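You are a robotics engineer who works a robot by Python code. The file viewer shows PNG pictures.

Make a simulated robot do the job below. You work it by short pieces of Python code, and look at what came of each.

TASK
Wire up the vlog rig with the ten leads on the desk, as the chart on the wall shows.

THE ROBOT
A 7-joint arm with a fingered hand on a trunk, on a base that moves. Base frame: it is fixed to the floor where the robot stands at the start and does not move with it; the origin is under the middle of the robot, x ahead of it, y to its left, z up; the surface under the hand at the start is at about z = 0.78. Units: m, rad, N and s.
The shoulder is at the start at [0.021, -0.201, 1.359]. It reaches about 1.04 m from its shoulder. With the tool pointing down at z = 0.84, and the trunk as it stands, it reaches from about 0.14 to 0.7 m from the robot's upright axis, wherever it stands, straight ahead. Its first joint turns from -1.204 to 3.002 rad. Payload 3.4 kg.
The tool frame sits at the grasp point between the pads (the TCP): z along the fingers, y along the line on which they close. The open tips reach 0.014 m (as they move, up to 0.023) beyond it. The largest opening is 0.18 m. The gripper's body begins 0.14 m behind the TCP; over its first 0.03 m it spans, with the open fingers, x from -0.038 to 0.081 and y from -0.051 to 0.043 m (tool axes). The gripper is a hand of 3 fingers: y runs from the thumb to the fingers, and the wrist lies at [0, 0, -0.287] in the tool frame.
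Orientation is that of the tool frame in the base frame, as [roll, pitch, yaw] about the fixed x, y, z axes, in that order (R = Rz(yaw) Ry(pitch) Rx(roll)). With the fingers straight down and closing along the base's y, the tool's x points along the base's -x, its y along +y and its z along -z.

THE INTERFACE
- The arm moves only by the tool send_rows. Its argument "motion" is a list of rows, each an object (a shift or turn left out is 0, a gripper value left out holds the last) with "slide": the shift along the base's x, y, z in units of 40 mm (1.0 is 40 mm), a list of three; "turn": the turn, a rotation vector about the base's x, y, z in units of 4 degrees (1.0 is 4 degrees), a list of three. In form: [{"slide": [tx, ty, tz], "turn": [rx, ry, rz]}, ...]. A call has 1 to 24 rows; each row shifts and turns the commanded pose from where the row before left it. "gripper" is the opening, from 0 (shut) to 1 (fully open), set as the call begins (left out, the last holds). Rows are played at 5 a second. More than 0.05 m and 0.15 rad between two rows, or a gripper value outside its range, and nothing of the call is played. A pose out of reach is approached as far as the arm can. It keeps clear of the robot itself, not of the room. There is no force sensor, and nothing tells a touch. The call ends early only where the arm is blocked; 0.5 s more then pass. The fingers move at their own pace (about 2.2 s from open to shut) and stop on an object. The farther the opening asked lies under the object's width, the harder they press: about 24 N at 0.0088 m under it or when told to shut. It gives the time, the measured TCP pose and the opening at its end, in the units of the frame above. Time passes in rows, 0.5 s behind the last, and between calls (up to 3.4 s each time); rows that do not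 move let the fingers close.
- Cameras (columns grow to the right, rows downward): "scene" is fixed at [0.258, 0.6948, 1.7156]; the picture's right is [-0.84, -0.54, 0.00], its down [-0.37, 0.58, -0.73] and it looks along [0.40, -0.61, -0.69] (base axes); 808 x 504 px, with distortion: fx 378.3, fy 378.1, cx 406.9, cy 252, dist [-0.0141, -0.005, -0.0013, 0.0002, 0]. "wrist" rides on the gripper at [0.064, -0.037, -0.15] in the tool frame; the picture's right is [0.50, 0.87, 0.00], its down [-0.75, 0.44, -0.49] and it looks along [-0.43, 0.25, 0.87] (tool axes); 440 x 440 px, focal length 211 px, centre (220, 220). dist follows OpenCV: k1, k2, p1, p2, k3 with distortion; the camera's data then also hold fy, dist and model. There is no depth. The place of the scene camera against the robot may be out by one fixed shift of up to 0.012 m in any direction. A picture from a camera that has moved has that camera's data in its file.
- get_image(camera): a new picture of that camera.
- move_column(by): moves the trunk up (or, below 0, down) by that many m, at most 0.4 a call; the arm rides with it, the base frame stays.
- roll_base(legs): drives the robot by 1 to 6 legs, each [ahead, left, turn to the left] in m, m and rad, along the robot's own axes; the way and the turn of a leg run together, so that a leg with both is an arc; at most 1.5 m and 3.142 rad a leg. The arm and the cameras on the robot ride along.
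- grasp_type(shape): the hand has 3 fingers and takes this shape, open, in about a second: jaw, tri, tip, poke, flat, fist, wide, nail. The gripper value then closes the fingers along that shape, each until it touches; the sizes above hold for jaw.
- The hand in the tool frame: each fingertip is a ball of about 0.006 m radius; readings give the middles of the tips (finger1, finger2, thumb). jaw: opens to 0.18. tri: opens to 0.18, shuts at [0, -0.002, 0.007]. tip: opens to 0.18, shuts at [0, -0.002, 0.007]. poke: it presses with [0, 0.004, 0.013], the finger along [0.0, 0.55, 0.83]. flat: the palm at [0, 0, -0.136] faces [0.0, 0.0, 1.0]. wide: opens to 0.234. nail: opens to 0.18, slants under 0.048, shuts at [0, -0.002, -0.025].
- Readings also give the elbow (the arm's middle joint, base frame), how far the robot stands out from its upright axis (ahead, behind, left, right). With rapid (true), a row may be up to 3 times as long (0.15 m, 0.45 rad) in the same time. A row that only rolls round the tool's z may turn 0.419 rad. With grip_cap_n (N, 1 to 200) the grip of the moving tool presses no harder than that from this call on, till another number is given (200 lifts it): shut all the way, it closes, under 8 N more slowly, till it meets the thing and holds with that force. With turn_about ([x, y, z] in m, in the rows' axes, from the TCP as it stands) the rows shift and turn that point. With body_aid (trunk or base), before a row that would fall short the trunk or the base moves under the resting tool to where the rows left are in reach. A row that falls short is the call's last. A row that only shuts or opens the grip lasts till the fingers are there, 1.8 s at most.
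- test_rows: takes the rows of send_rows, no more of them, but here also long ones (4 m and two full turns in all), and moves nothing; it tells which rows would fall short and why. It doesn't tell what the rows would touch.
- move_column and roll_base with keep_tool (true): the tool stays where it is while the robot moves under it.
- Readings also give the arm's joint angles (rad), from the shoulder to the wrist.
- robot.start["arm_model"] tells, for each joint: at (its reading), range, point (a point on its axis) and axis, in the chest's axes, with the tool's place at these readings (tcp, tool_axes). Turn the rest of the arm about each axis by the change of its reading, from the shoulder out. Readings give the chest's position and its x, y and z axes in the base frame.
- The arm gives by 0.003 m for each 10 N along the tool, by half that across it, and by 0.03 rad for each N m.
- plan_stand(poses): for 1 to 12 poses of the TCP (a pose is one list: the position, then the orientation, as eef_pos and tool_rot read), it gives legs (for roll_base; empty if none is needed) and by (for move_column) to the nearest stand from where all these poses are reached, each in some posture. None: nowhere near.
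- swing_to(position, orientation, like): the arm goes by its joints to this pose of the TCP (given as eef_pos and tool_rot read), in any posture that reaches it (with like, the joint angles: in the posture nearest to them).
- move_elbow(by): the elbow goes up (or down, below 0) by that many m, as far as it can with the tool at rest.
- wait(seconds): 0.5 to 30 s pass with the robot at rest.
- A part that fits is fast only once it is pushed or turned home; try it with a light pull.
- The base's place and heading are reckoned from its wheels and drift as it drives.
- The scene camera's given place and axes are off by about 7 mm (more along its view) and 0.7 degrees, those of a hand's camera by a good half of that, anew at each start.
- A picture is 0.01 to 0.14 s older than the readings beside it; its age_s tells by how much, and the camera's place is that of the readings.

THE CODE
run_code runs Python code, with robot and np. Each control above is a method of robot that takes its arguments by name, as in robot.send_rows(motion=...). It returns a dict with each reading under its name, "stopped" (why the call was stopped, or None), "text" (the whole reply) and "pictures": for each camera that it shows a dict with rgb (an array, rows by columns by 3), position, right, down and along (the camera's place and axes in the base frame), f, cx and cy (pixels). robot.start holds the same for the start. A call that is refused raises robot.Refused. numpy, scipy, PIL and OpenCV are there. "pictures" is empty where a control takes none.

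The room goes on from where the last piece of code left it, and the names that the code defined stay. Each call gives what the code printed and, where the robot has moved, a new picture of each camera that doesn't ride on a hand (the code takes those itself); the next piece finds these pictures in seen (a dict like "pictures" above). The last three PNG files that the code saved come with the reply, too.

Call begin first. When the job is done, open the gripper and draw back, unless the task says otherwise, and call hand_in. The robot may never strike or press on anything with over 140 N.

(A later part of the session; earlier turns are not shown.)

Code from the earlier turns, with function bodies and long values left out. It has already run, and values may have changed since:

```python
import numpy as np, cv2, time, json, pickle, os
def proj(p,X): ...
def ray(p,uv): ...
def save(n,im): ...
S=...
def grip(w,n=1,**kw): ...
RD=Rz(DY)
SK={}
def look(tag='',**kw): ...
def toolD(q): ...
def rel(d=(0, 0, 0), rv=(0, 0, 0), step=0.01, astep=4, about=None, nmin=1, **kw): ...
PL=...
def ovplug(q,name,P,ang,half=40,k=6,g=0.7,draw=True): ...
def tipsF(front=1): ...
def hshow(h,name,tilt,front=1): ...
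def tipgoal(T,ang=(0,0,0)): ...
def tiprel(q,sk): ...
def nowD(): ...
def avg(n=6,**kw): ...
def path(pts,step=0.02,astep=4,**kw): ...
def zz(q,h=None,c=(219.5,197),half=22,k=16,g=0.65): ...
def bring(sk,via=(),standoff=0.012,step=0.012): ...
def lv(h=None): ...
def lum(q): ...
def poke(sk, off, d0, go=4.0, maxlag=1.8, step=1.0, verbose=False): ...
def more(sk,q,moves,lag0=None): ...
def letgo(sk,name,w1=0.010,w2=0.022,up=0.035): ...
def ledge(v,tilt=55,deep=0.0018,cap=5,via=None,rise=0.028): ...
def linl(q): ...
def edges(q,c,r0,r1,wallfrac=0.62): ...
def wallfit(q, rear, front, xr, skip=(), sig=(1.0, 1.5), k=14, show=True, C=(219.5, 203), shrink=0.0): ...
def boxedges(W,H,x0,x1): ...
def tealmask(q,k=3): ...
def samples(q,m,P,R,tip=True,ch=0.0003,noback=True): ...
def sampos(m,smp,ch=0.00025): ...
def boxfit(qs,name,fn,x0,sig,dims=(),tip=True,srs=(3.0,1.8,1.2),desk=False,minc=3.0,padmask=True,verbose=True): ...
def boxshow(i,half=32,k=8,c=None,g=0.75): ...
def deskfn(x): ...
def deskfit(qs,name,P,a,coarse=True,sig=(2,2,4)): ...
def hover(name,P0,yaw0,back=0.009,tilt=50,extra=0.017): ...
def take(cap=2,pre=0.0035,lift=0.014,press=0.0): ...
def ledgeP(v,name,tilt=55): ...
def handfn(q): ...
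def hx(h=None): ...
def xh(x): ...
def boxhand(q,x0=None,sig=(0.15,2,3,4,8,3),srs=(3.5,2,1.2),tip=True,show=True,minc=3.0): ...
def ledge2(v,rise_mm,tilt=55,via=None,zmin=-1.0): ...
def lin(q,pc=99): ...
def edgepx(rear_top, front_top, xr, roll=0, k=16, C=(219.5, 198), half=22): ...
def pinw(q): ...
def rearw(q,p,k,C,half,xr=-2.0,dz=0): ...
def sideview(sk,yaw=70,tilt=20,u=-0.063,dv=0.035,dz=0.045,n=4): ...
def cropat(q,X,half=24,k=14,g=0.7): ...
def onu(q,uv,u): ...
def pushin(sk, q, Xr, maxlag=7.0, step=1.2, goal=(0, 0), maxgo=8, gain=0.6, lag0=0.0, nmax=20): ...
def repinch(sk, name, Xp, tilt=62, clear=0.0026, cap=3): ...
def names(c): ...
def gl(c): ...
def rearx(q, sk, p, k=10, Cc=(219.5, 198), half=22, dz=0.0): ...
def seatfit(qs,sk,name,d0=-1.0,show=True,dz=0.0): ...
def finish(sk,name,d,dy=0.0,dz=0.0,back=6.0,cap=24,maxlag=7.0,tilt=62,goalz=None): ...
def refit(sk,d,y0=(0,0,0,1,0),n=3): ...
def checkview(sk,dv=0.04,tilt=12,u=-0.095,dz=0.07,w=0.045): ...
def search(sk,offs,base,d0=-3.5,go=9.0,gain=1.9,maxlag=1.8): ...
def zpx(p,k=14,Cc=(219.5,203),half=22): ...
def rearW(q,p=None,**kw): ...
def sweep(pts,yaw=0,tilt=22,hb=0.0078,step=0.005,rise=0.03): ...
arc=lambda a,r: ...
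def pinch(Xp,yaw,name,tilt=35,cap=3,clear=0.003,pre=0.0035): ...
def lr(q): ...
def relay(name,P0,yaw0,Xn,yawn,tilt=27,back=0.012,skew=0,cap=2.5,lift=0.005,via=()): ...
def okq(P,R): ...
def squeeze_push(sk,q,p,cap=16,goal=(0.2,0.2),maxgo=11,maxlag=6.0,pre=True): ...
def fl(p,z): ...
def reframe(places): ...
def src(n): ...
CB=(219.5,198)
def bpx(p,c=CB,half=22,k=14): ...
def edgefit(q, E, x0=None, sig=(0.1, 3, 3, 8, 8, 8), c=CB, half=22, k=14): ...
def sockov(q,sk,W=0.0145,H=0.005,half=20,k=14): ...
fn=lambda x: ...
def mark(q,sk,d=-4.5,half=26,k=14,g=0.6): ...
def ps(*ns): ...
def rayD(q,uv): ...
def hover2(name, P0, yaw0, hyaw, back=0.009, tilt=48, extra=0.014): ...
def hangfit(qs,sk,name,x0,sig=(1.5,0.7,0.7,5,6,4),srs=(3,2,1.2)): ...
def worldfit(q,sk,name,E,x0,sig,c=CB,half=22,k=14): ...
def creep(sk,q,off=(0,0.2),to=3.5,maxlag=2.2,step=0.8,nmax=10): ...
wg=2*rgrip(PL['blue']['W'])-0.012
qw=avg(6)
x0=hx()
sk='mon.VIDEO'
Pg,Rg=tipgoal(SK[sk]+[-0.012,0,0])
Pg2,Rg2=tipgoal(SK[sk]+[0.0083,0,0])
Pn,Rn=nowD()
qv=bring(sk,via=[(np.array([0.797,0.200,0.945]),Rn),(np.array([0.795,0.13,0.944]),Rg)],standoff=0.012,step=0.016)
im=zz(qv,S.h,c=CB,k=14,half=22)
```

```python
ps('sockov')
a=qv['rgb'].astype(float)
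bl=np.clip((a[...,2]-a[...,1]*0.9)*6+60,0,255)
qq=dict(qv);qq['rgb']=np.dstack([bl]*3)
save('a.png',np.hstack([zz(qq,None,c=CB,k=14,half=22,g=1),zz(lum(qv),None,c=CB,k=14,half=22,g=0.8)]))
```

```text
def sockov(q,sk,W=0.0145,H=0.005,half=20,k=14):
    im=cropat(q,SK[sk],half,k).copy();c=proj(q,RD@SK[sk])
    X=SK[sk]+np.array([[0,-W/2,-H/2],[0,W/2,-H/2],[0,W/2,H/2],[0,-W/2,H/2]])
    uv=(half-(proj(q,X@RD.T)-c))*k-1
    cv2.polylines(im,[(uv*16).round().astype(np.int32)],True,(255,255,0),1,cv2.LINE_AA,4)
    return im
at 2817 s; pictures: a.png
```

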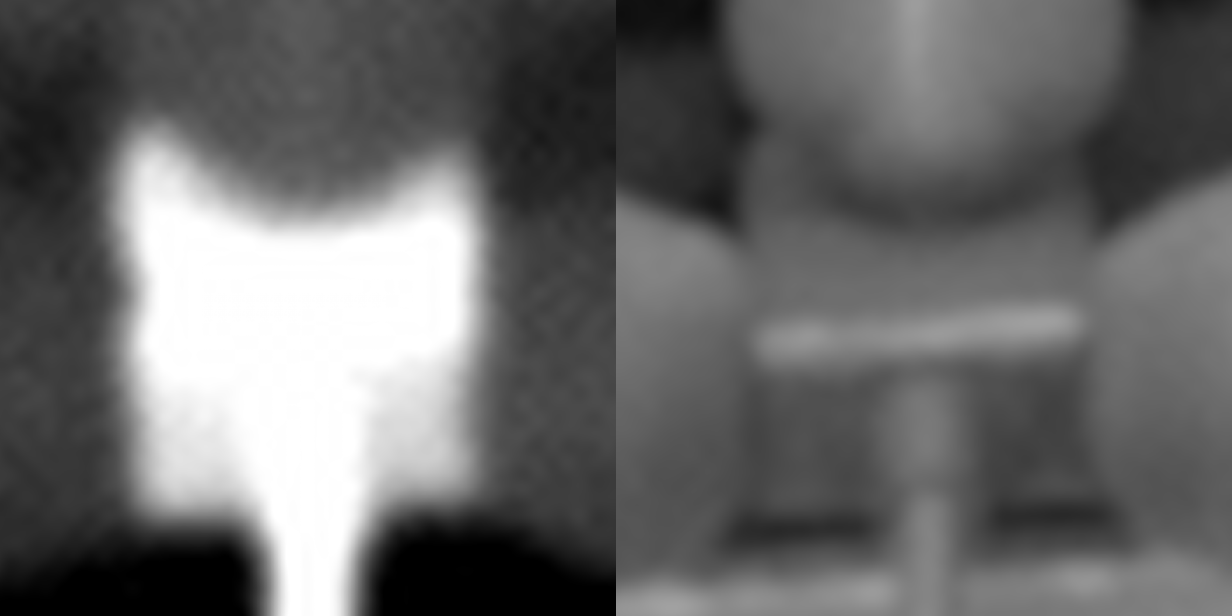

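```python
im=edgefit(qv,dict(rt=[(155,343),(455,319)],rb=[(165,517),(440,503)],lt=[(126,180)],gt=[(470,170),(480,230)],ft=[(150,130)],rl=[(128,420)],rr=[(478,420)]))
print([x.round(2) for x in tiprel(qv,sk)])
save('a.png',np.hstack([im,sockov(qv,sk,half=22)]))
```

```text
tip [28.18 -0.05 -5.69] rear [ -5.78   0.22 -13.72] ang [-0.45 13.29 -3.16] infl 0.07 sd [0.1 0.3 0.3 1.  0.8 1.1 0.1] res [ 0.1 -0.3  0.1  0.2 -0.3  0.2  0.4 -0.  -0.6  0.8]
[array([-12.37,   1.46,   3.48]), array([-1.24,  3.07, -0.05])]
at 2817 s; pictures: a.png
```

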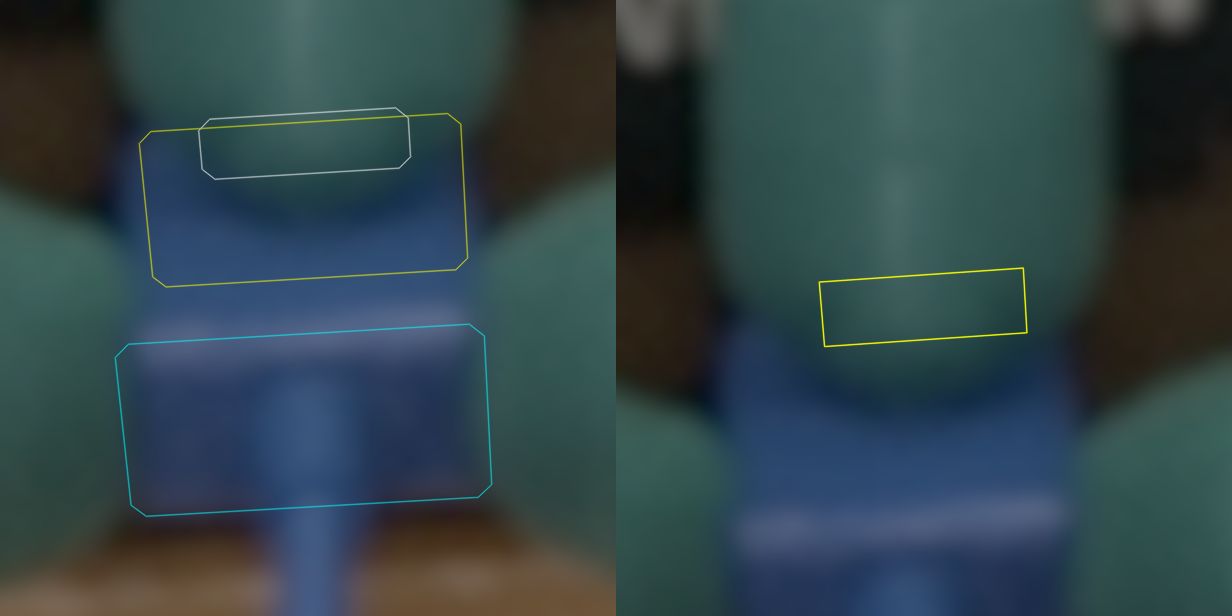

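```python
x=hx();x[2]=x[2]-0.35;x[3]=0.0;x[4]=12.0;S.h=xh(x);print(hshow(S.h,S.name,S.tilt))
S.lag=0;q,d=poke(sk,(0,0.2),-4,go=7,maxlag=1.5)
save('a.png',np.hstack([zz(S.pq[0],S.h,c=CB,k=14,half=22),zz(q,S.h,c=CB,k=14,half=22)]))
```

```text
tip [28.22  0.01 -6.23] rear [ -5.92   0.01 -13.48] ang [ 0.   12.   -3.16]
 poke (0, 0.2) -> [-0.15  0.16  0.89] lag 1.71 -3.4/0.0(-0.0,0.0) -3.5/1.1(-0.1,0.1) -2.6/1.2(-0.0,0.0) -1.6/1.2(-0.1,-0.2) -0.6/1.2(-0.4,-0.8) -0.2/1.7(-0.2,-1.1)
at 2823 s; pictures: scene, a.png
```

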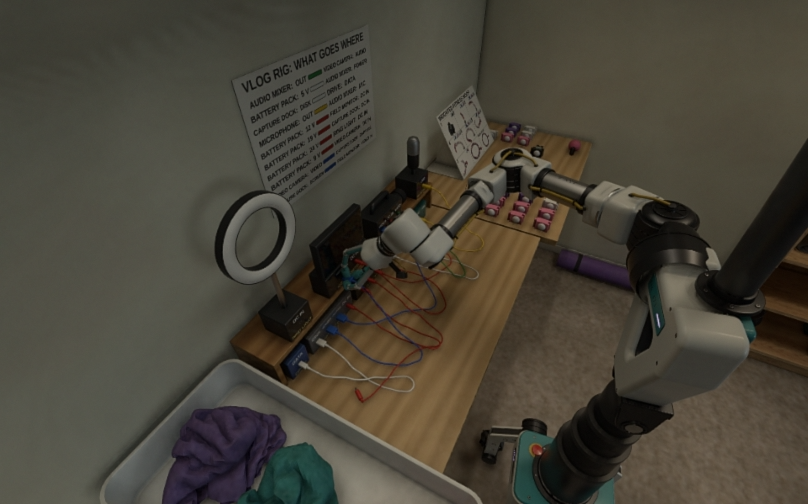

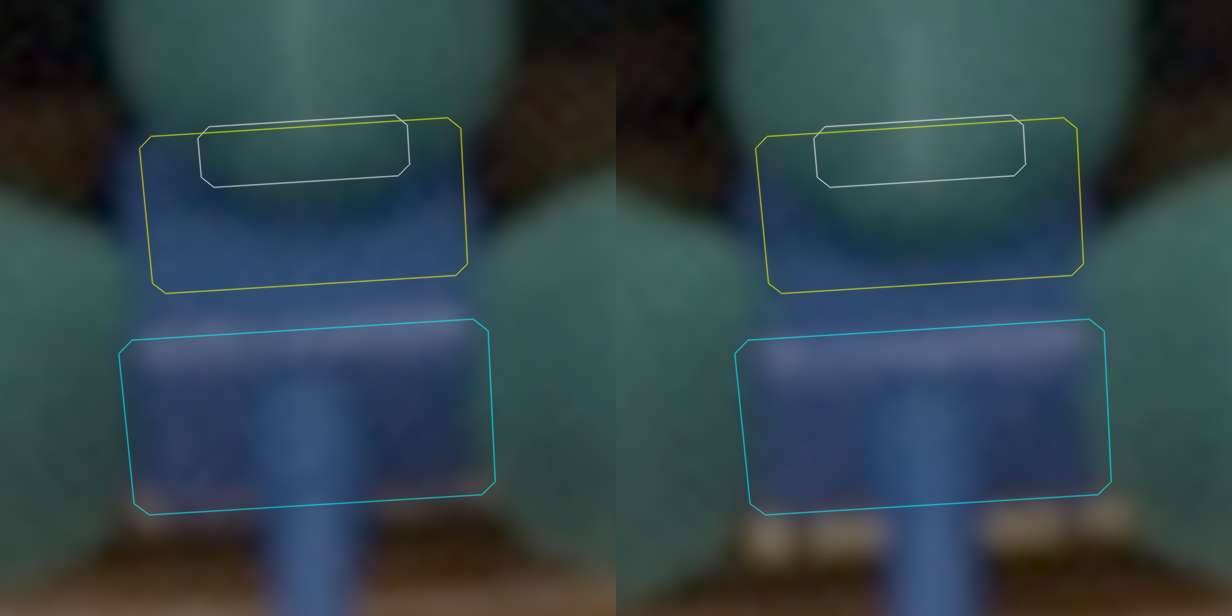

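```python
print(tipsF(),S.r['width'],nowD()[0])
save('a.png',zz(q,None,c=(219.5,260),k=4,half=110))
sc=seen['scene']['rgb']
save('b.png',cv2.resize(sc[190:330,290:430],None,fx=6,fy=6,interpolation=cv2.INTER_CUBIC))
```

```text
[[-7.0, -14.9, 7.1], [1.9, -0.1, 1.7], [-7.8, 13.7, 6.4]] 0.0206 [0.8195 0.1105 0.9439]
at 2823 s; pictures: a.png, b.png
```

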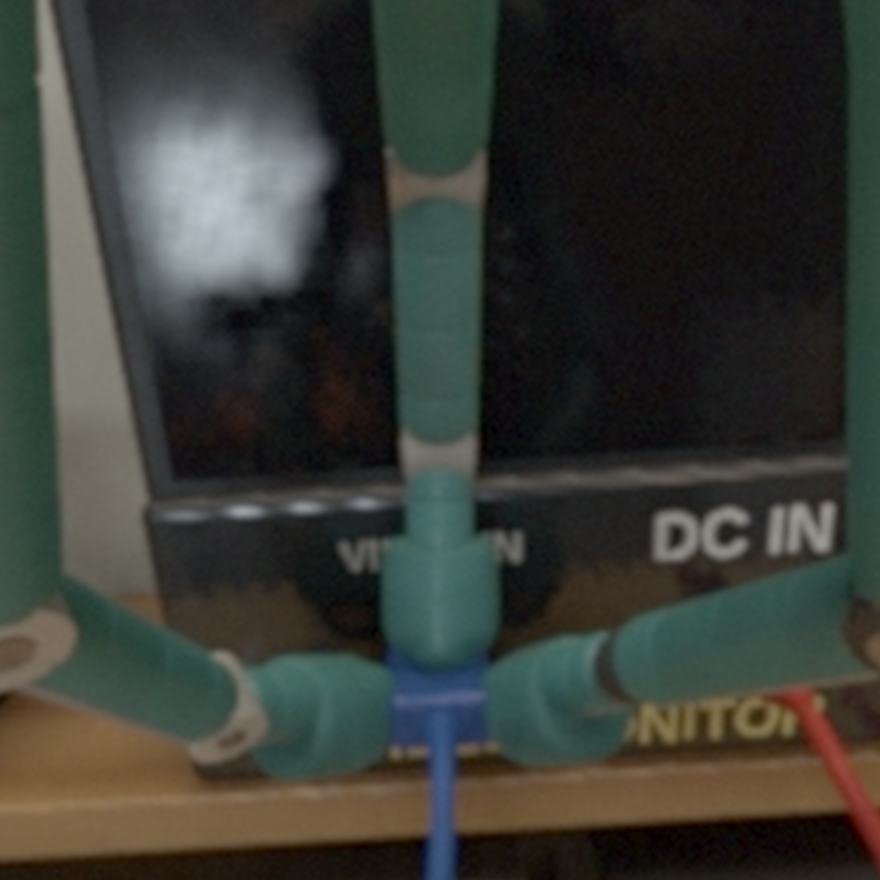

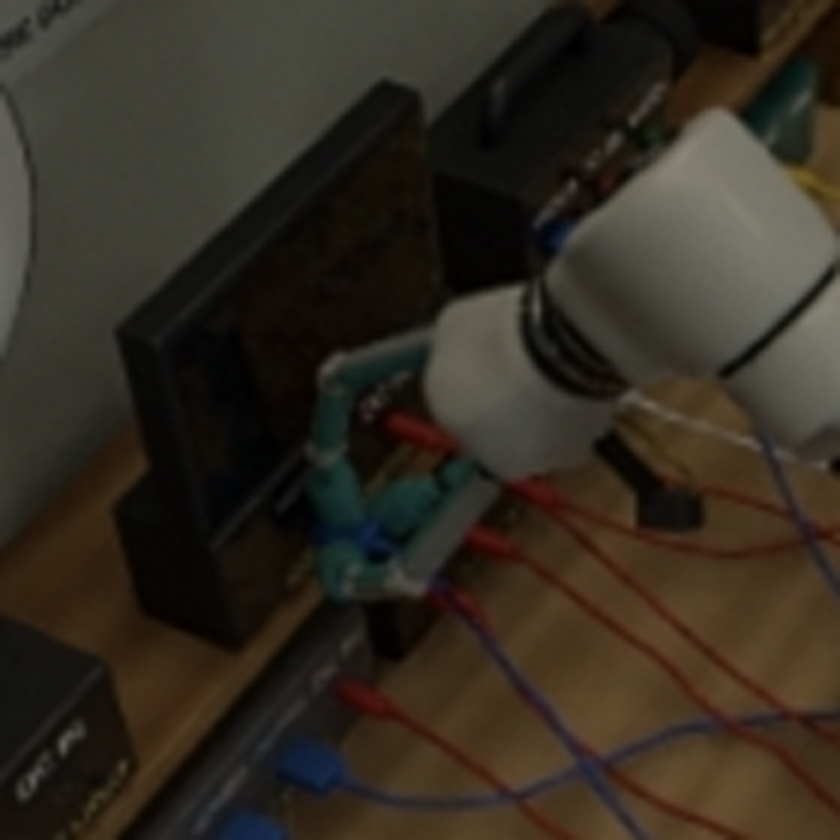

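```python
rel([-0.008,0,0]);S.lag=0
Pg,Rg=tipgoal(SK[sk]+[-0.007,0,0],(0,9,0));print(Pg,Rg[:,2].round(3),okq(Pg,Rg))
path([(Pg,Rg)],step=0.008)
qv=avg(5);print([x.round(2) for x in tiprel(qv,sk)],tipsF(),S.r['width'])
save('a.png',np.hstack([zz(qv,S.h,c=CB,k=14,half=22),zz(lum(qv),None,c=CB,k=14,half=22,g=0.8)]))
```

```text
[0.8114 0.1107 0.9391] [ 0.731  0.043 -0.681] True
[array([-7.65, -1.54,  2.01]), array([ 0.13,  9.1 , -0.11])] [[-8.6, -15.3, 7.7], [5.1, 0.2, 4.2], [-7.8, 13.7, 6.4]] 0.0202
at 2825 s; pictures: scene, a.png
```

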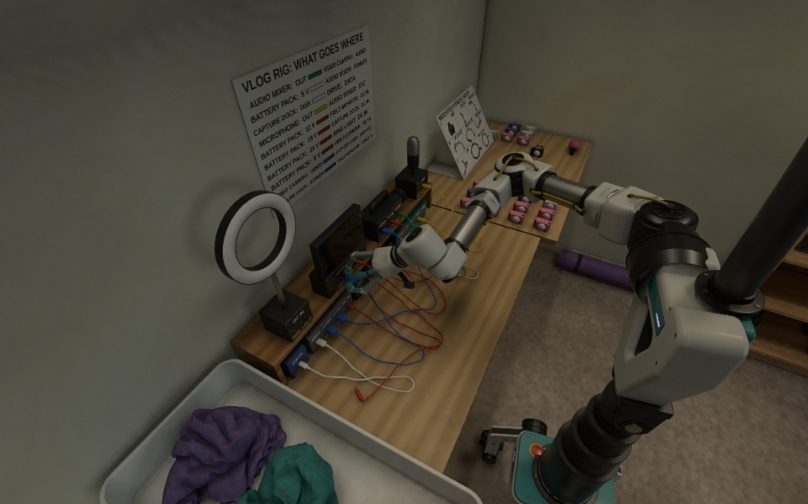

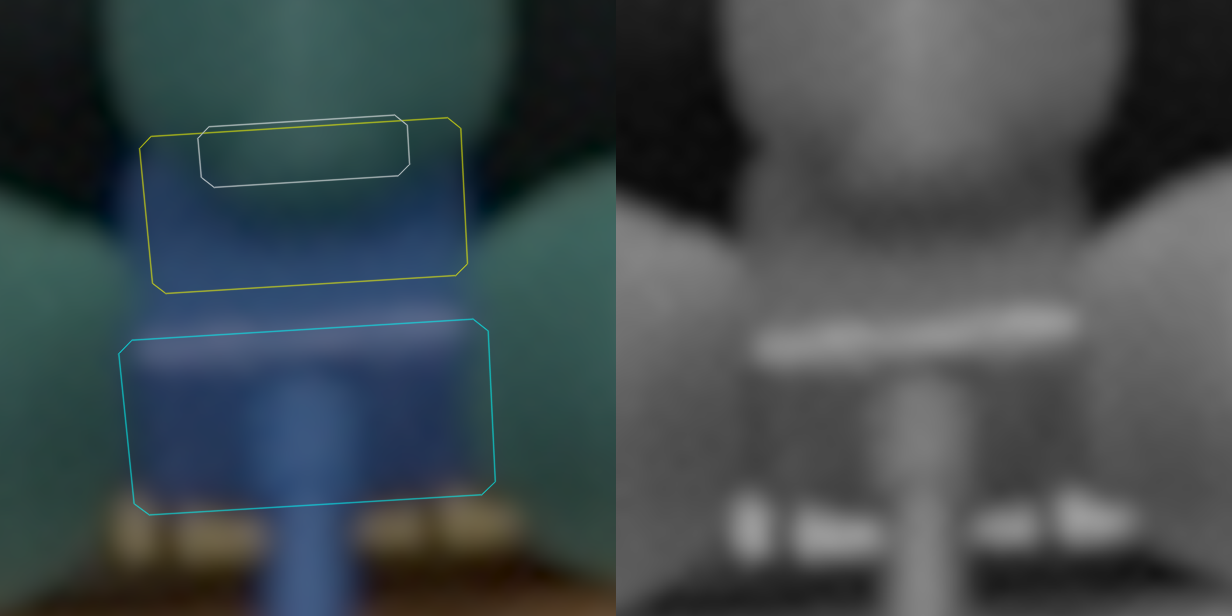

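```python
S.ang=(0,9,0);S.lag=0;q,d=poke(sk,(-0.1,0.2),-4,go=7,maxlag=1.7)
print(tipsF())
save('a.png',np.hstack([zz(S.pq[0],S.h,c=CB,k=14,half=22),zz(q,S.h,c=CB,k=14,half=22)]))
```

```text
poke (-0.1, 0.2) -> [1.2  0.86 0.46] lag 1.77 -3.9/0.8(-0.1,-0.0) -2.3/0.2(-0.0,-0.1) -1.9/0.8(-0.2,-0.3) -1.0/0.9(-0.3,-0.6) -0.1/1.0(0.0,-0.4) 0.7/1.3(-0.1,-0.4) 1.2/1.8(-0.1,-0.8)
[[-8.2, -14.1, 7.1], [3.5, 0.5, 3.0], [-7.8, 13.9, 6.4]]
at 2830 s; pictures: scene, a.png
```

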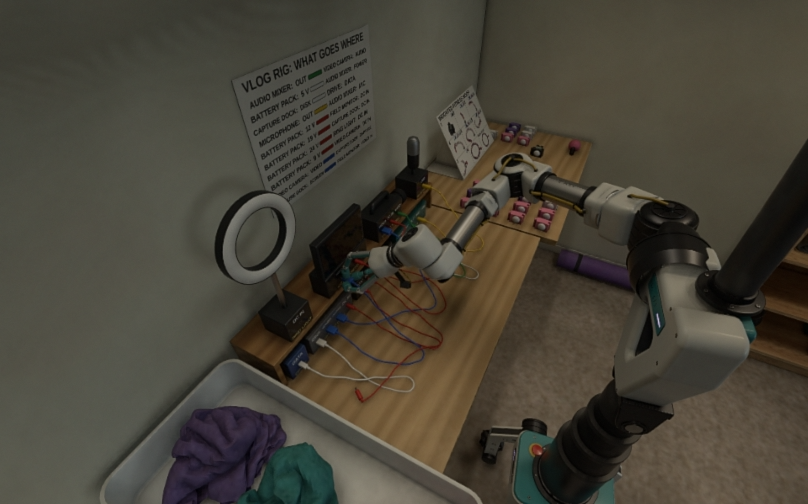

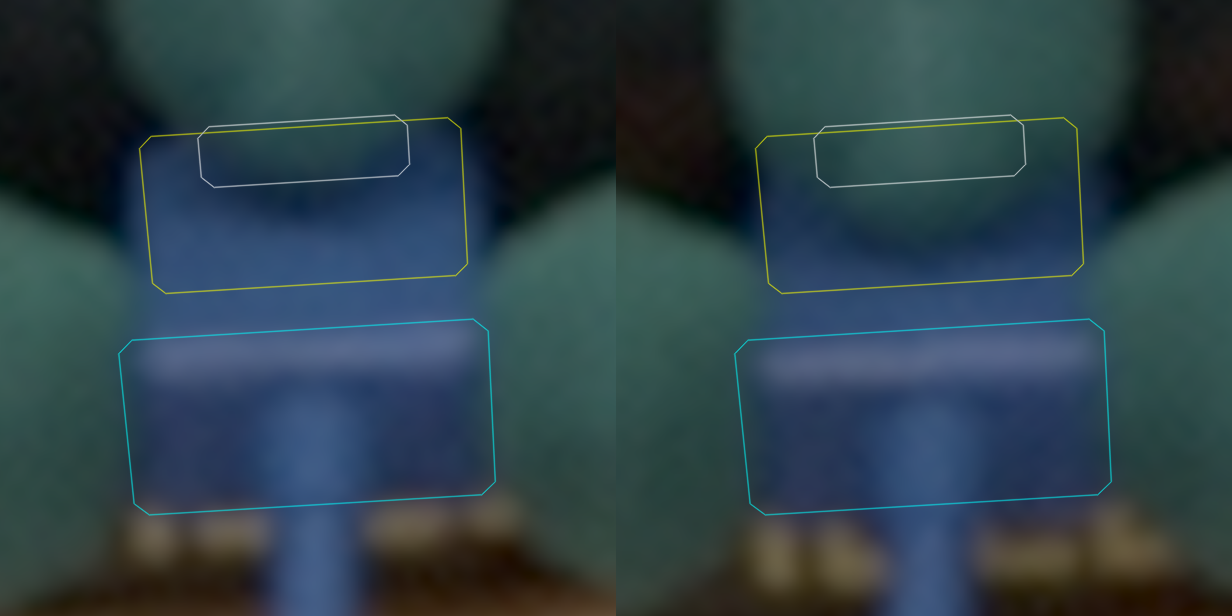

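```python
qs=seen['scene']
print([k for k in qs.keys()])
save('b.png',cv2.resize(np.clip((qs['rgb'][235:305,320:390]/255.)**0.6*255,0,255).astype(np.uint8),None,fx=12,fy=12,interpolation=cv2.INTER_CUBIC))
save('a.png',zz(q,None,c=(219.5,260),k=4,half=110))
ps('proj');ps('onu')
import glob
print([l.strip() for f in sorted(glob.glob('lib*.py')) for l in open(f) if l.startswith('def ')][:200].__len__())
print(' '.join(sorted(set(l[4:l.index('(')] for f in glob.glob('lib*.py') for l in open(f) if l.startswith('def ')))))
```

```text
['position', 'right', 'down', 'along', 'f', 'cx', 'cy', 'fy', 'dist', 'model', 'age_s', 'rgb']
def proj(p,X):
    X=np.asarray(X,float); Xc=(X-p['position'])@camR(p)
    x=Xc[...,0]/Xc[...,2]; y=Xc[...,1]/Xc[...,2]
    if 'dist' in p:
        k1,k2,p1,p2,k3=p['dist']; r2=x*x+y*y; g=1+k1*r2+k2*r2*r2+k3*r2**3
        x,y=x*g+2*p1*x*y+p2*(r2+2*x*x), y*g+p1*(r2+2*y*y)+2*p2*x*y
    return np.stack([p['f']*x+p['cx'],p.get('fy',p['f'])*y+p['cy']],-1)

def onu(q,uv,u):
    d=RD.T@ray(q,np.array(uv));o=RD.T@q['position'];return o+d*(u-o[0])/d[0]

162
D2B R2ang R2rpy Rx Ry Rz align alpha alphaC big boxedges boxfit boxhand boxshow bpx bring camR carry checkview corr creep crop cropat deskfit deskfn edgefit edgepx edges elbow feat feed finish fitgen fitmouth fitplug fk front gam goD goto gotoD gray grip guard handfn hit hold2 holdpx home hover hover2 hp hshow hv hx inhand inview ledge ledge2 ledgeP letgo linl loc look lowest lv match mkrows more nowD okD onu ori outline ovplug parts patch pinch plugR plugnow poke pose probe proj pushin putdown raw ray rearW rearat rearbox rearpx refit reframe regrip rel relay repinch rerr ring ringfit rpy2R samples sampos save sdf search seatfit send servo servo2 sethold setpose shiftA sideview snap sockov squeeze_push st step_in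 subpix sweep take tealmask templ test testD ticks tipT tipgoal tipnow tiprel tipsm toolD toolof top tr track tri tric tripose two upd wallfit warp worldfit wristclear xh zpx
at 2830 s; pictures: b.png, a.png
```

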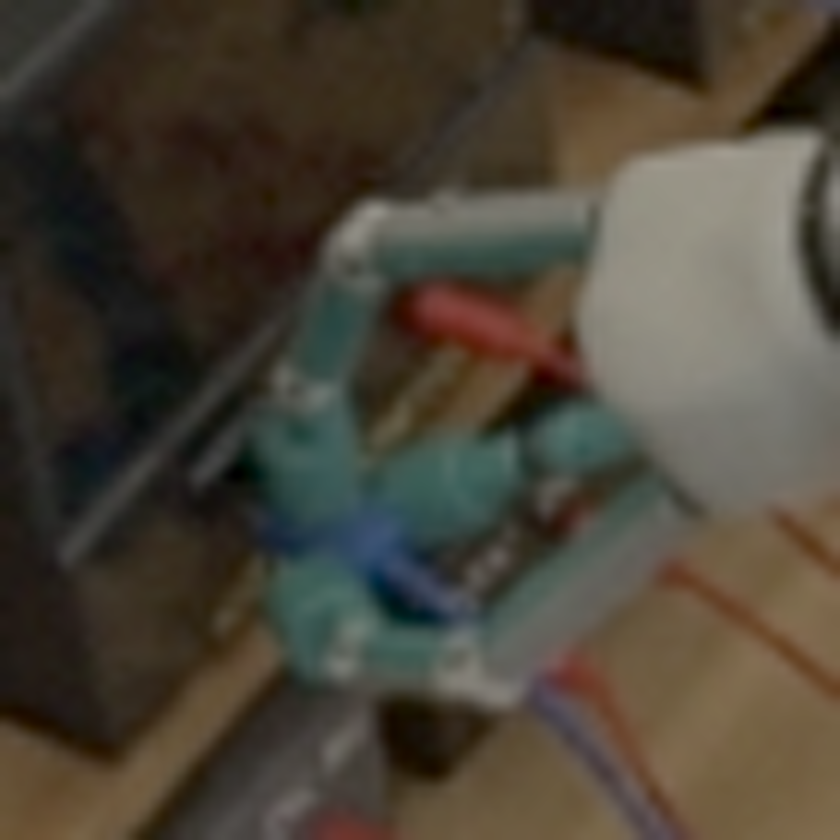

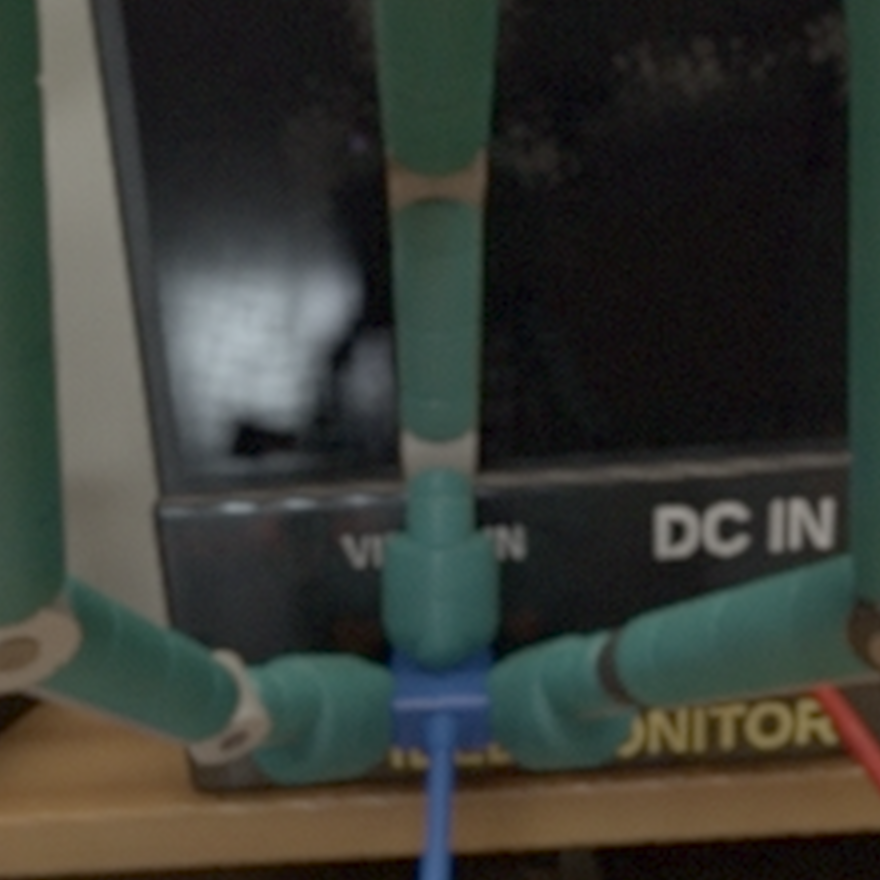

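```python
def onv(q,uv,v):
    d=RD.T@ray(q,np.array(uv,float));o=RD.T@q['position'];return o+d*(v-o[1])/d[1]
def sp(x,y): return ((x+0.5)/12-0.5+320,(y+0.5)/12-0.5+235)
P,R=toolD(q);Xr=P+R@(S.h[0]-S.h[1][:,0]*PL['blue']['L'])
print('rear model',Xr)
off=proj(qs,RD@Xr)-np.array(sp(385,555));print(off)
for n,p in dict(pad=(252,440),pad2=(265,410),dj=(302,392),dj_front=(278,385),mk=(358,240),mkf=(328,240),nose=(265,535)).items():
    print(n,onv(qs,np.array(sp(*p))+off,0.1115).round(4))
print(P)
```

```text
rear model [0.813  0.1121 0.9264]
[-7.9467 -0.9055]
pad [0.8479 0.1115 0.948 ]
pad2 [0.8421 0.1115 0.9608]
dj [0.8299 0.1115 0.9726]
dj_front [0.8367 0.1115 0.9716]
mk [0.8059 0.1115 1.0313]
mkf [0.8144 0.1115 1.0276]
nose [0.8497 0.1115 0.9143]
[0.8196 0.1115 0.9396]
at 2830 s; pictures: none, as the robot has not moved
```

```python
import inspect
ims=[mark(q,sk,d=-6)]
for k in range(3):
    rel([0.0,-0.0002,0.0016]);q=look();print([x.round(2) for x in tiprel(q,sk)],tipsF());ims.append(mark(q,sk,d=-6))
save('a.png',np.vstack([np.hstack(ims[:2]),np.hstack(ims[2:])]))
```

```text
[array([1.51, 0.95, 1.03]), array([ 0.2 ,  9.  , -0.13])] [[-8.2, -14.1, 7.1], [2.3, -0.5, 2.4], [-7.8, 13.9, 6.4]]
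[array([1.21, 0.6 , 3.53]), array([ 0.17,  9.04, -0.14])] [[-8.2, -14.1, 7.1], [0.3, 0.4, 2.7], [-7.8, 13.9, 6.4]]
[array([1.6 , 0.03, 5.21]), array([ 0.17,  8.99, -0.12])] [[-7.1, -15.2, 6.1], [-0.2, 0.7, 1.9], [-7.8, 13.9, 6.4]]
at 2832 s; pictures: scene, a.png
```

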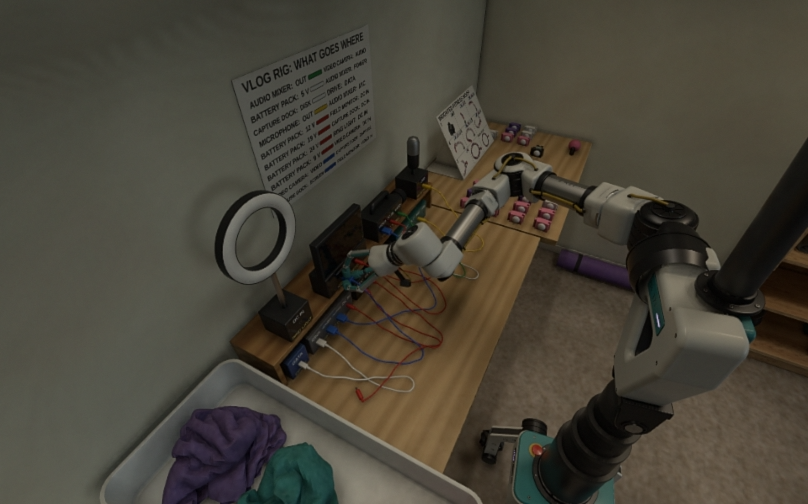

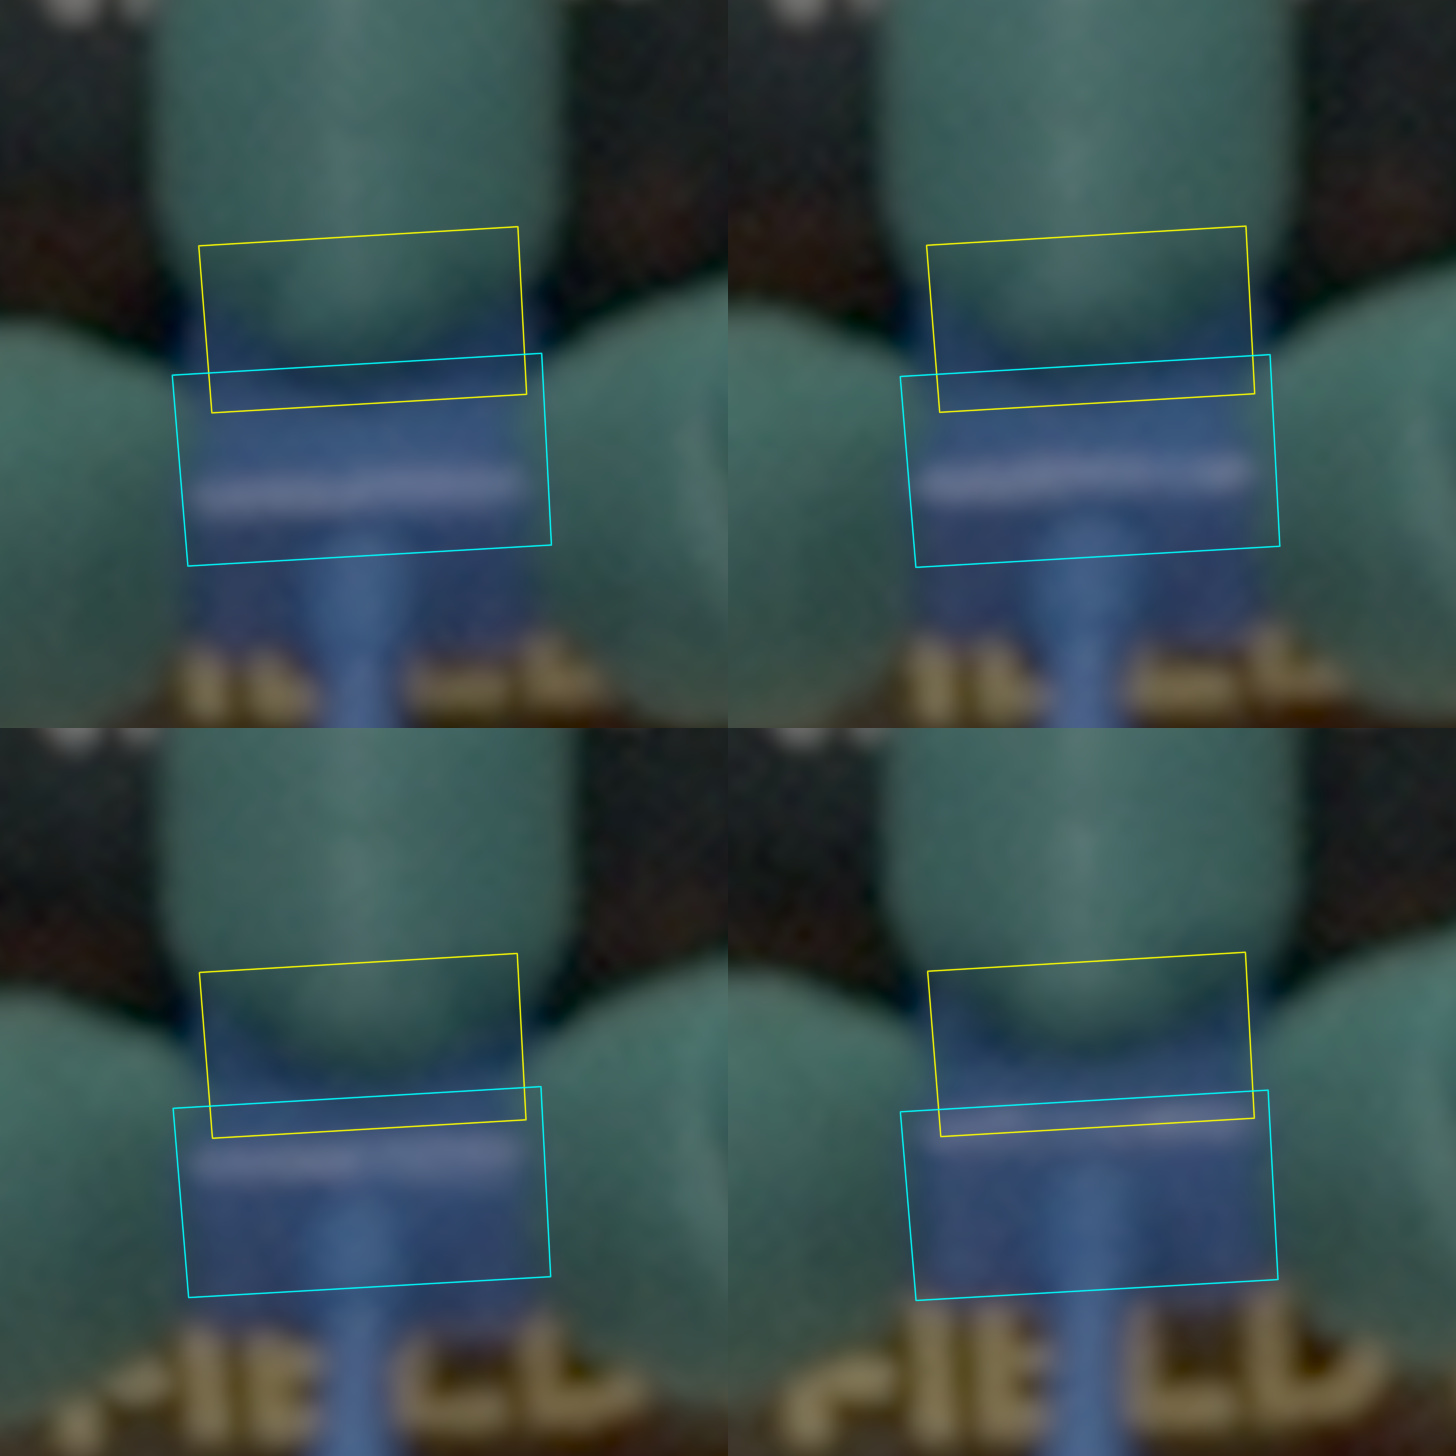

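```python
Xr=SK[sk]+np.array([-0.0328,0.00015,-0.00105])
q=pushin(sk,q,Xr,maxlag=3.0,step=1.0,lag0=S.lag-0.4,nmax=6)
print(tipsF())
save('a.png',np.hstack([mark(q,sk,d=(S.Xr[0]-SK[sk][0])*1000+26.6),zz(q,None,c=CB,k=14,half=26)]))
```

```text
rear [-32.48   0.19  -0.35] lag 2.05 adv 0.32 [-0.41 -0.15  0.98] 0.0198 26
   rear [-31.42   0.1   -0.61] lag 1.99 adv 1.06 [-0.55 -0.47  0.94] 0.0199 25
   rear [-30.82  -0.45  -0.6 ] lag 2.39 adv 0.60 [-0.71 -0.81  0.95] 0.02 26
   rear [-30.36  -0.22   0.67] lag 2.93 adv 0.46 [-0.64 -0.51  0.92] 0.0197 24
   rear [-29.7   -0.33   0.93] lag 3.27 adv 0.66 [-0.65 -0.56  0.92] 0.0199 25
[[-9.0, -14.3, 7.3], [-0.3, 0.7, 2.5], [-7.8, 13.9, 6.4]]
at 2836 s; pictures: scene, a.png
```

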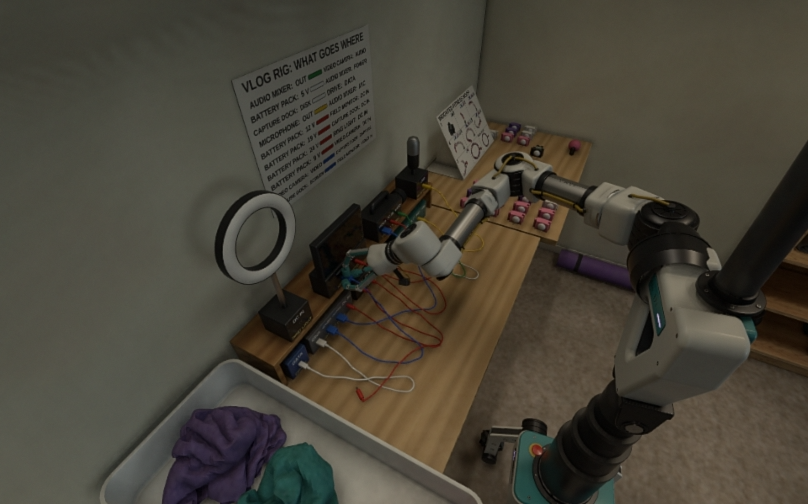

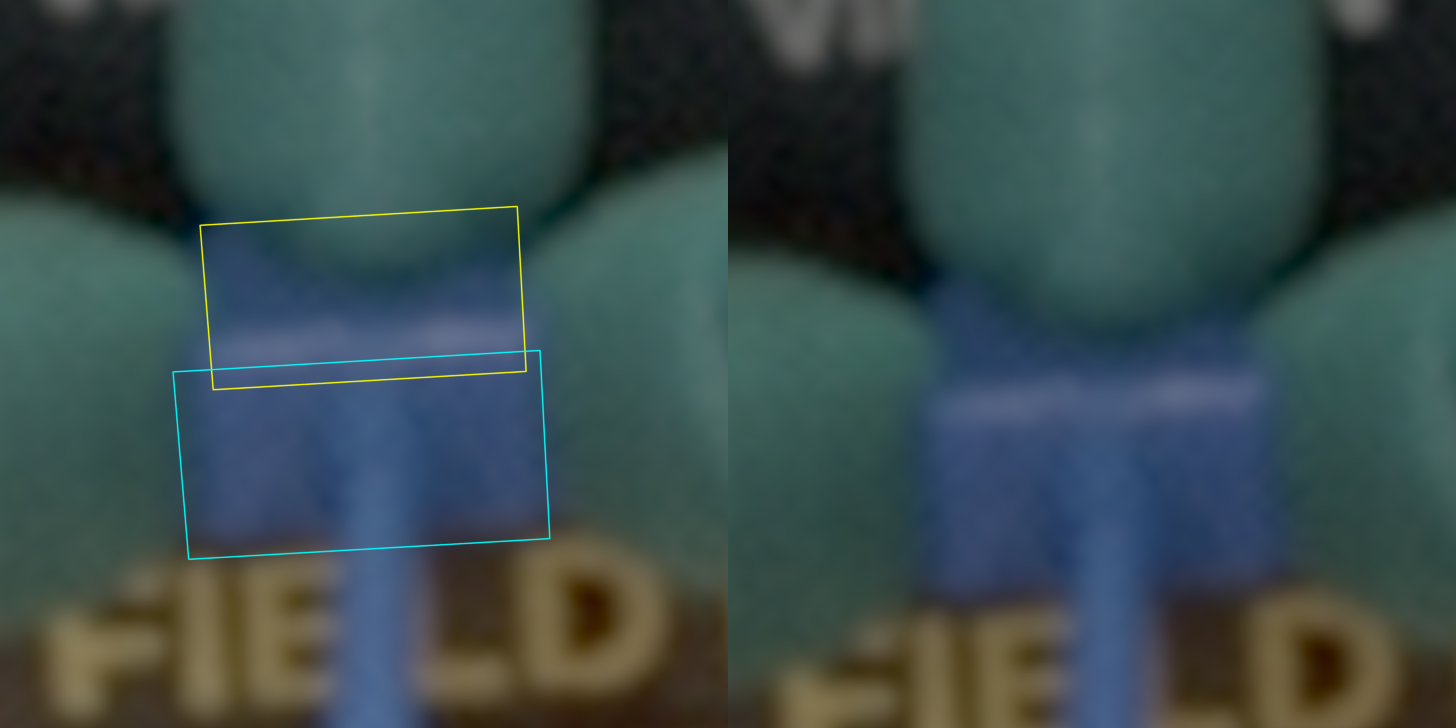

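```python
print(wg)
rel([0,0.0002,-0.0013]);grip(wg-0.0105,n=3,grip_cap_n=24);q=look();print(tipsF(),S.r['width'])
save('a.png',np.hstack([mark(q,sk,d=-3.5),zz(q,None,c=CB,k=14,half=26)]))
```

```text
0.025528868360277134
[[-7.7, -14.3, 7.1], [-0.6, 1.3, 0.6], [-7.8, 13.9, 6.4]] 0.0204
at 2838 s; pictures: scene, a.png
```

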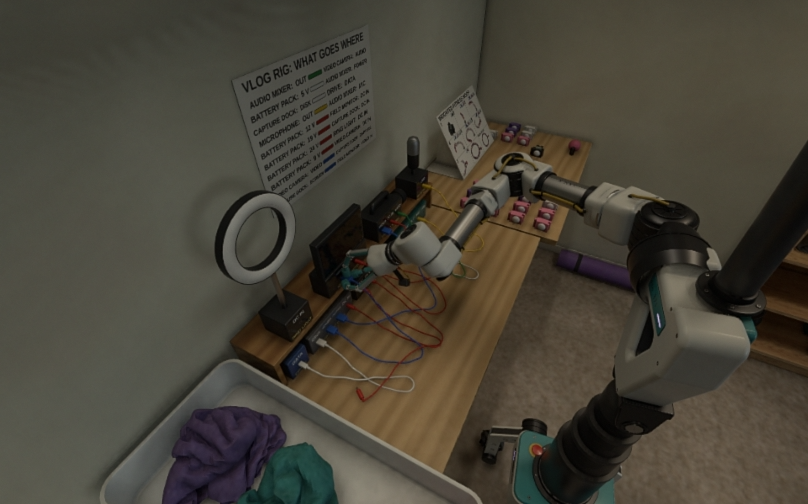

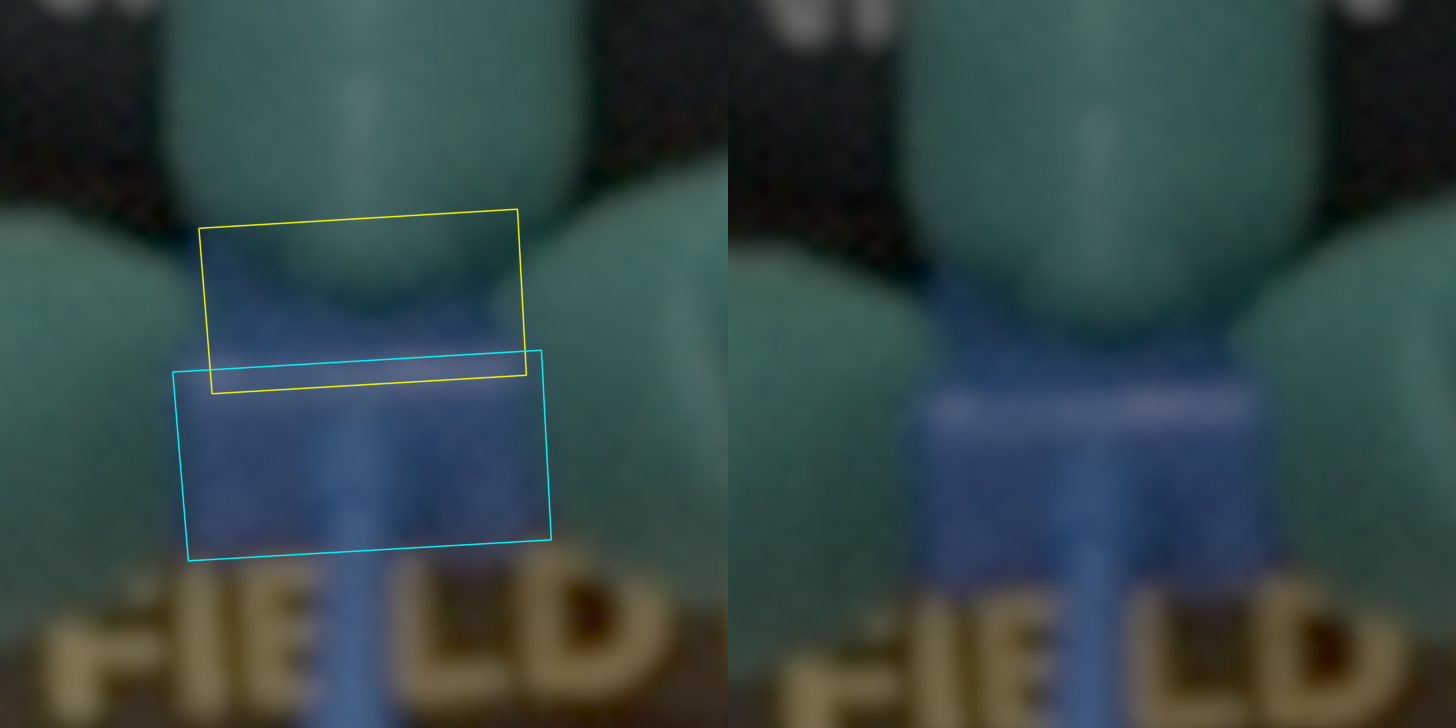

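```python
P,R=toolD(q);Xr=np.array([S.Xr[0]-0.0005,SK[sk][1]+0.0004,SK[sk][2]-0.0005])
q=pushin(sk,q,Xr,maxlag=6.5,step=1.1,lag0=3.0,nmax=9,gain=0.4)
print(tipsF())
save('a.png',np.hstack([mark(q,sk,d=0),zz(q,None,c=CB,k=14,half=26)]))
```

```text
rear [-29.75   0.23   0.16] lag 3.65 adv 0.45 [-0.1  -0.    0.97] 0.0203 25
   rear [-29.59   0.25   0.35] lag 4.59 adv 0.16 [-0.13 -0.01  0.97] 0.0203 25
   rear [-26.93   0.17  -0.73] lag 3.03 adv 2.66 [-0.32 -0.32  0.95] 0.0207 23
   SNAP
   rear [-25.65   0.22  -0.58] lag 2.85 adv 1.28 [-0.06 -0.06  0.98] 0.0205 23
   rear [-25.55   0.43  -0.25] lag 3.85 adv 0.10 [0.18 0.   0.97] 0.0206 23
[[-8.7, -14.0, 6.3], [-1.0, 0.1, 1.3], [-7.7, 11.9, 5.7]]
at 2841 s; pictures: scene, a.png
```

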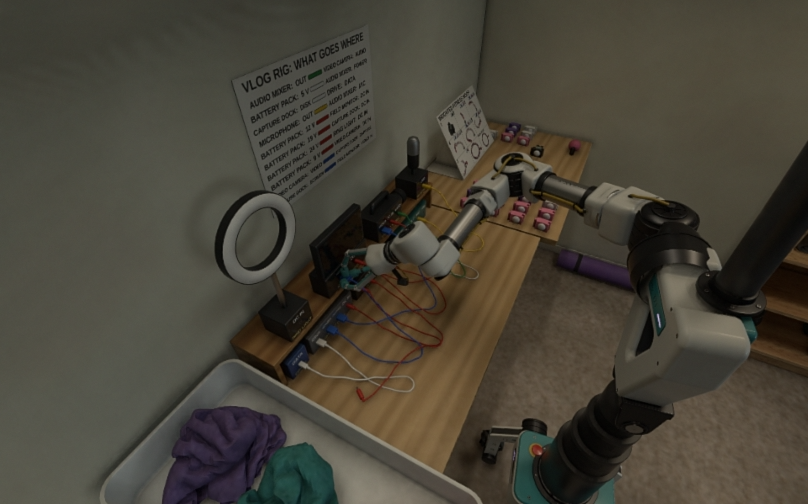

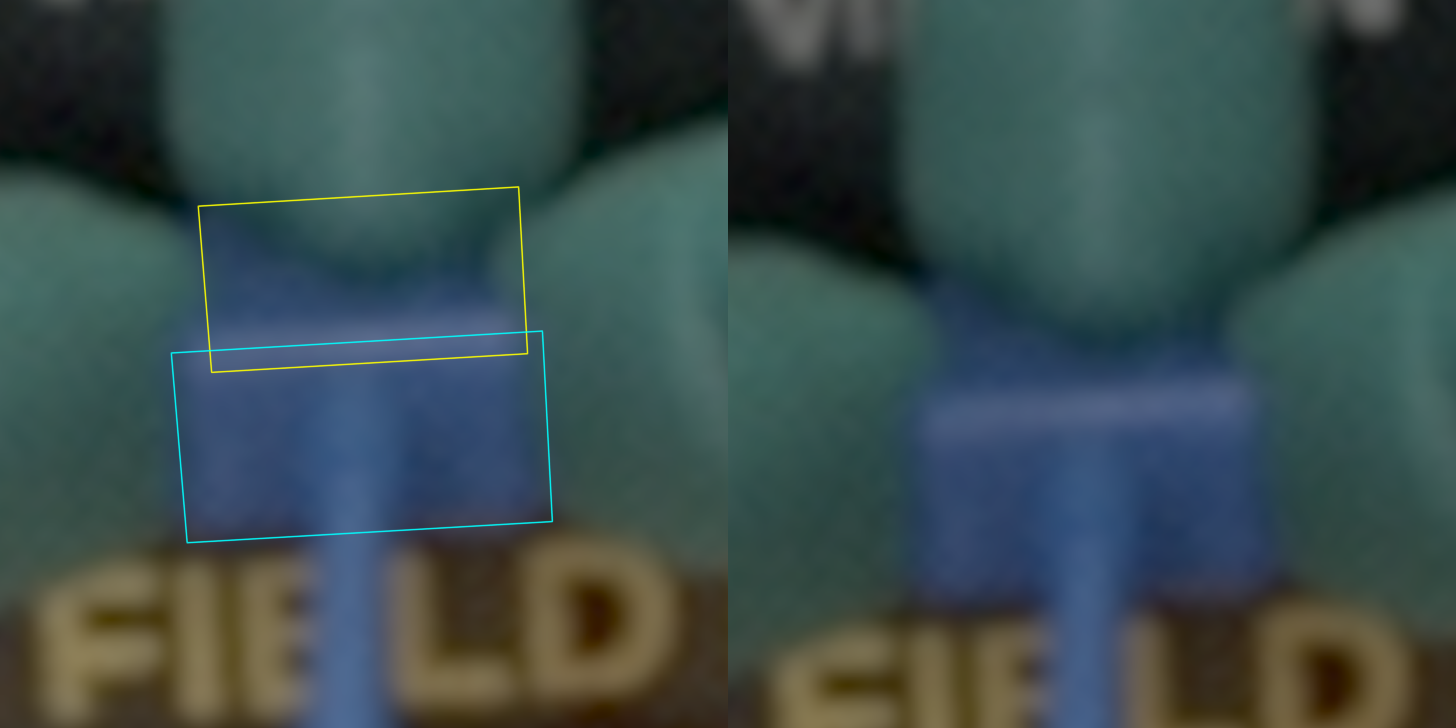

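```python
q=pushin(sk,q,S.Xr,maxlag=5.5,step=1.0,lag0=S.lag,nmax=3,gain=0.0)
letgo(sk,'blue',w1=0.008,w2=0.014)
S.ang=(0,0,0)
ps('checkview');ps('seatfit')
```

```text
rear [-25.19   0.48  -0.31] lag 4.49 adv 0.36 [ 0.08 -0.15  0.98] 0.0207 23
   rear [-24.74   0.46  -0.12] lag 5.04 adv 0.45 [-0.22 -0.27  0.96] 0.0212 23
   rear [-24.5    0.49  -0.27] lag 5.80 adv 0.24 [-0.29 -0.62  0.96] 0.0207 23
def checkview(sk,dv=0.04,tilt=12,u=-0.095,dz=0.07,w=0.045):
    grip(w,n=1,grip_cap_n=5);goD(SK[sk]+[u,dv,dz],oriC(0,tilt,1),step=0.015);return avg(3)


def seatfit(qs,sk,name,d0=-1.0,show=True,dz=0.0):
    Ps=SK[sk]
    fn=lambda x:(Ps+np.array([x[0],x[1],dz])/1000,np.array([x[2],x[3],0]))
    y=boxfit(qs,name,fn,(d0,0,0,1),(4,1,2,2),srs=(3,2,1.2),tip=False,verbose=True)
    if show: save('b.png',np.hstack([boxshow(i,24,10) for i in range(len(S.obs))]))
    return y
at 2849 s; pictures: scene
```

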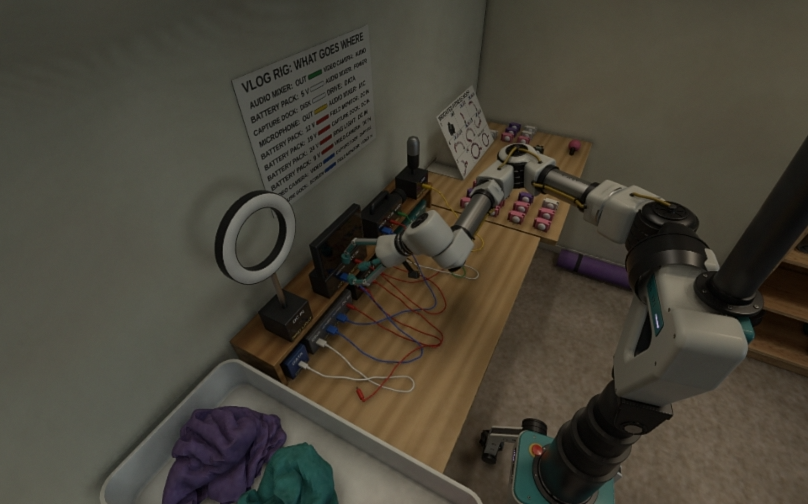

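```python
rel([-0.02,0,0.01])
qk=checkview(sk,dv=0.035)
y=seatfit([qk],sk,'blue')
save('a.png',np.hstack([ovplug(qk,'blue',SK[sk].copy(),np.zeros(3),30,12)[::-1,::-1],cv2.resize(qk['rgb'].astype(np.uint8),(720,720))[::-1,::-1]]))
```

```text
boxfit [ 0.38 -0.12  0.23  4.65] {} sd [0.23 0.14 0.57 0.92] n 101 med 0.62
at 2852 s; pictures: scene, b.png, a.png
```

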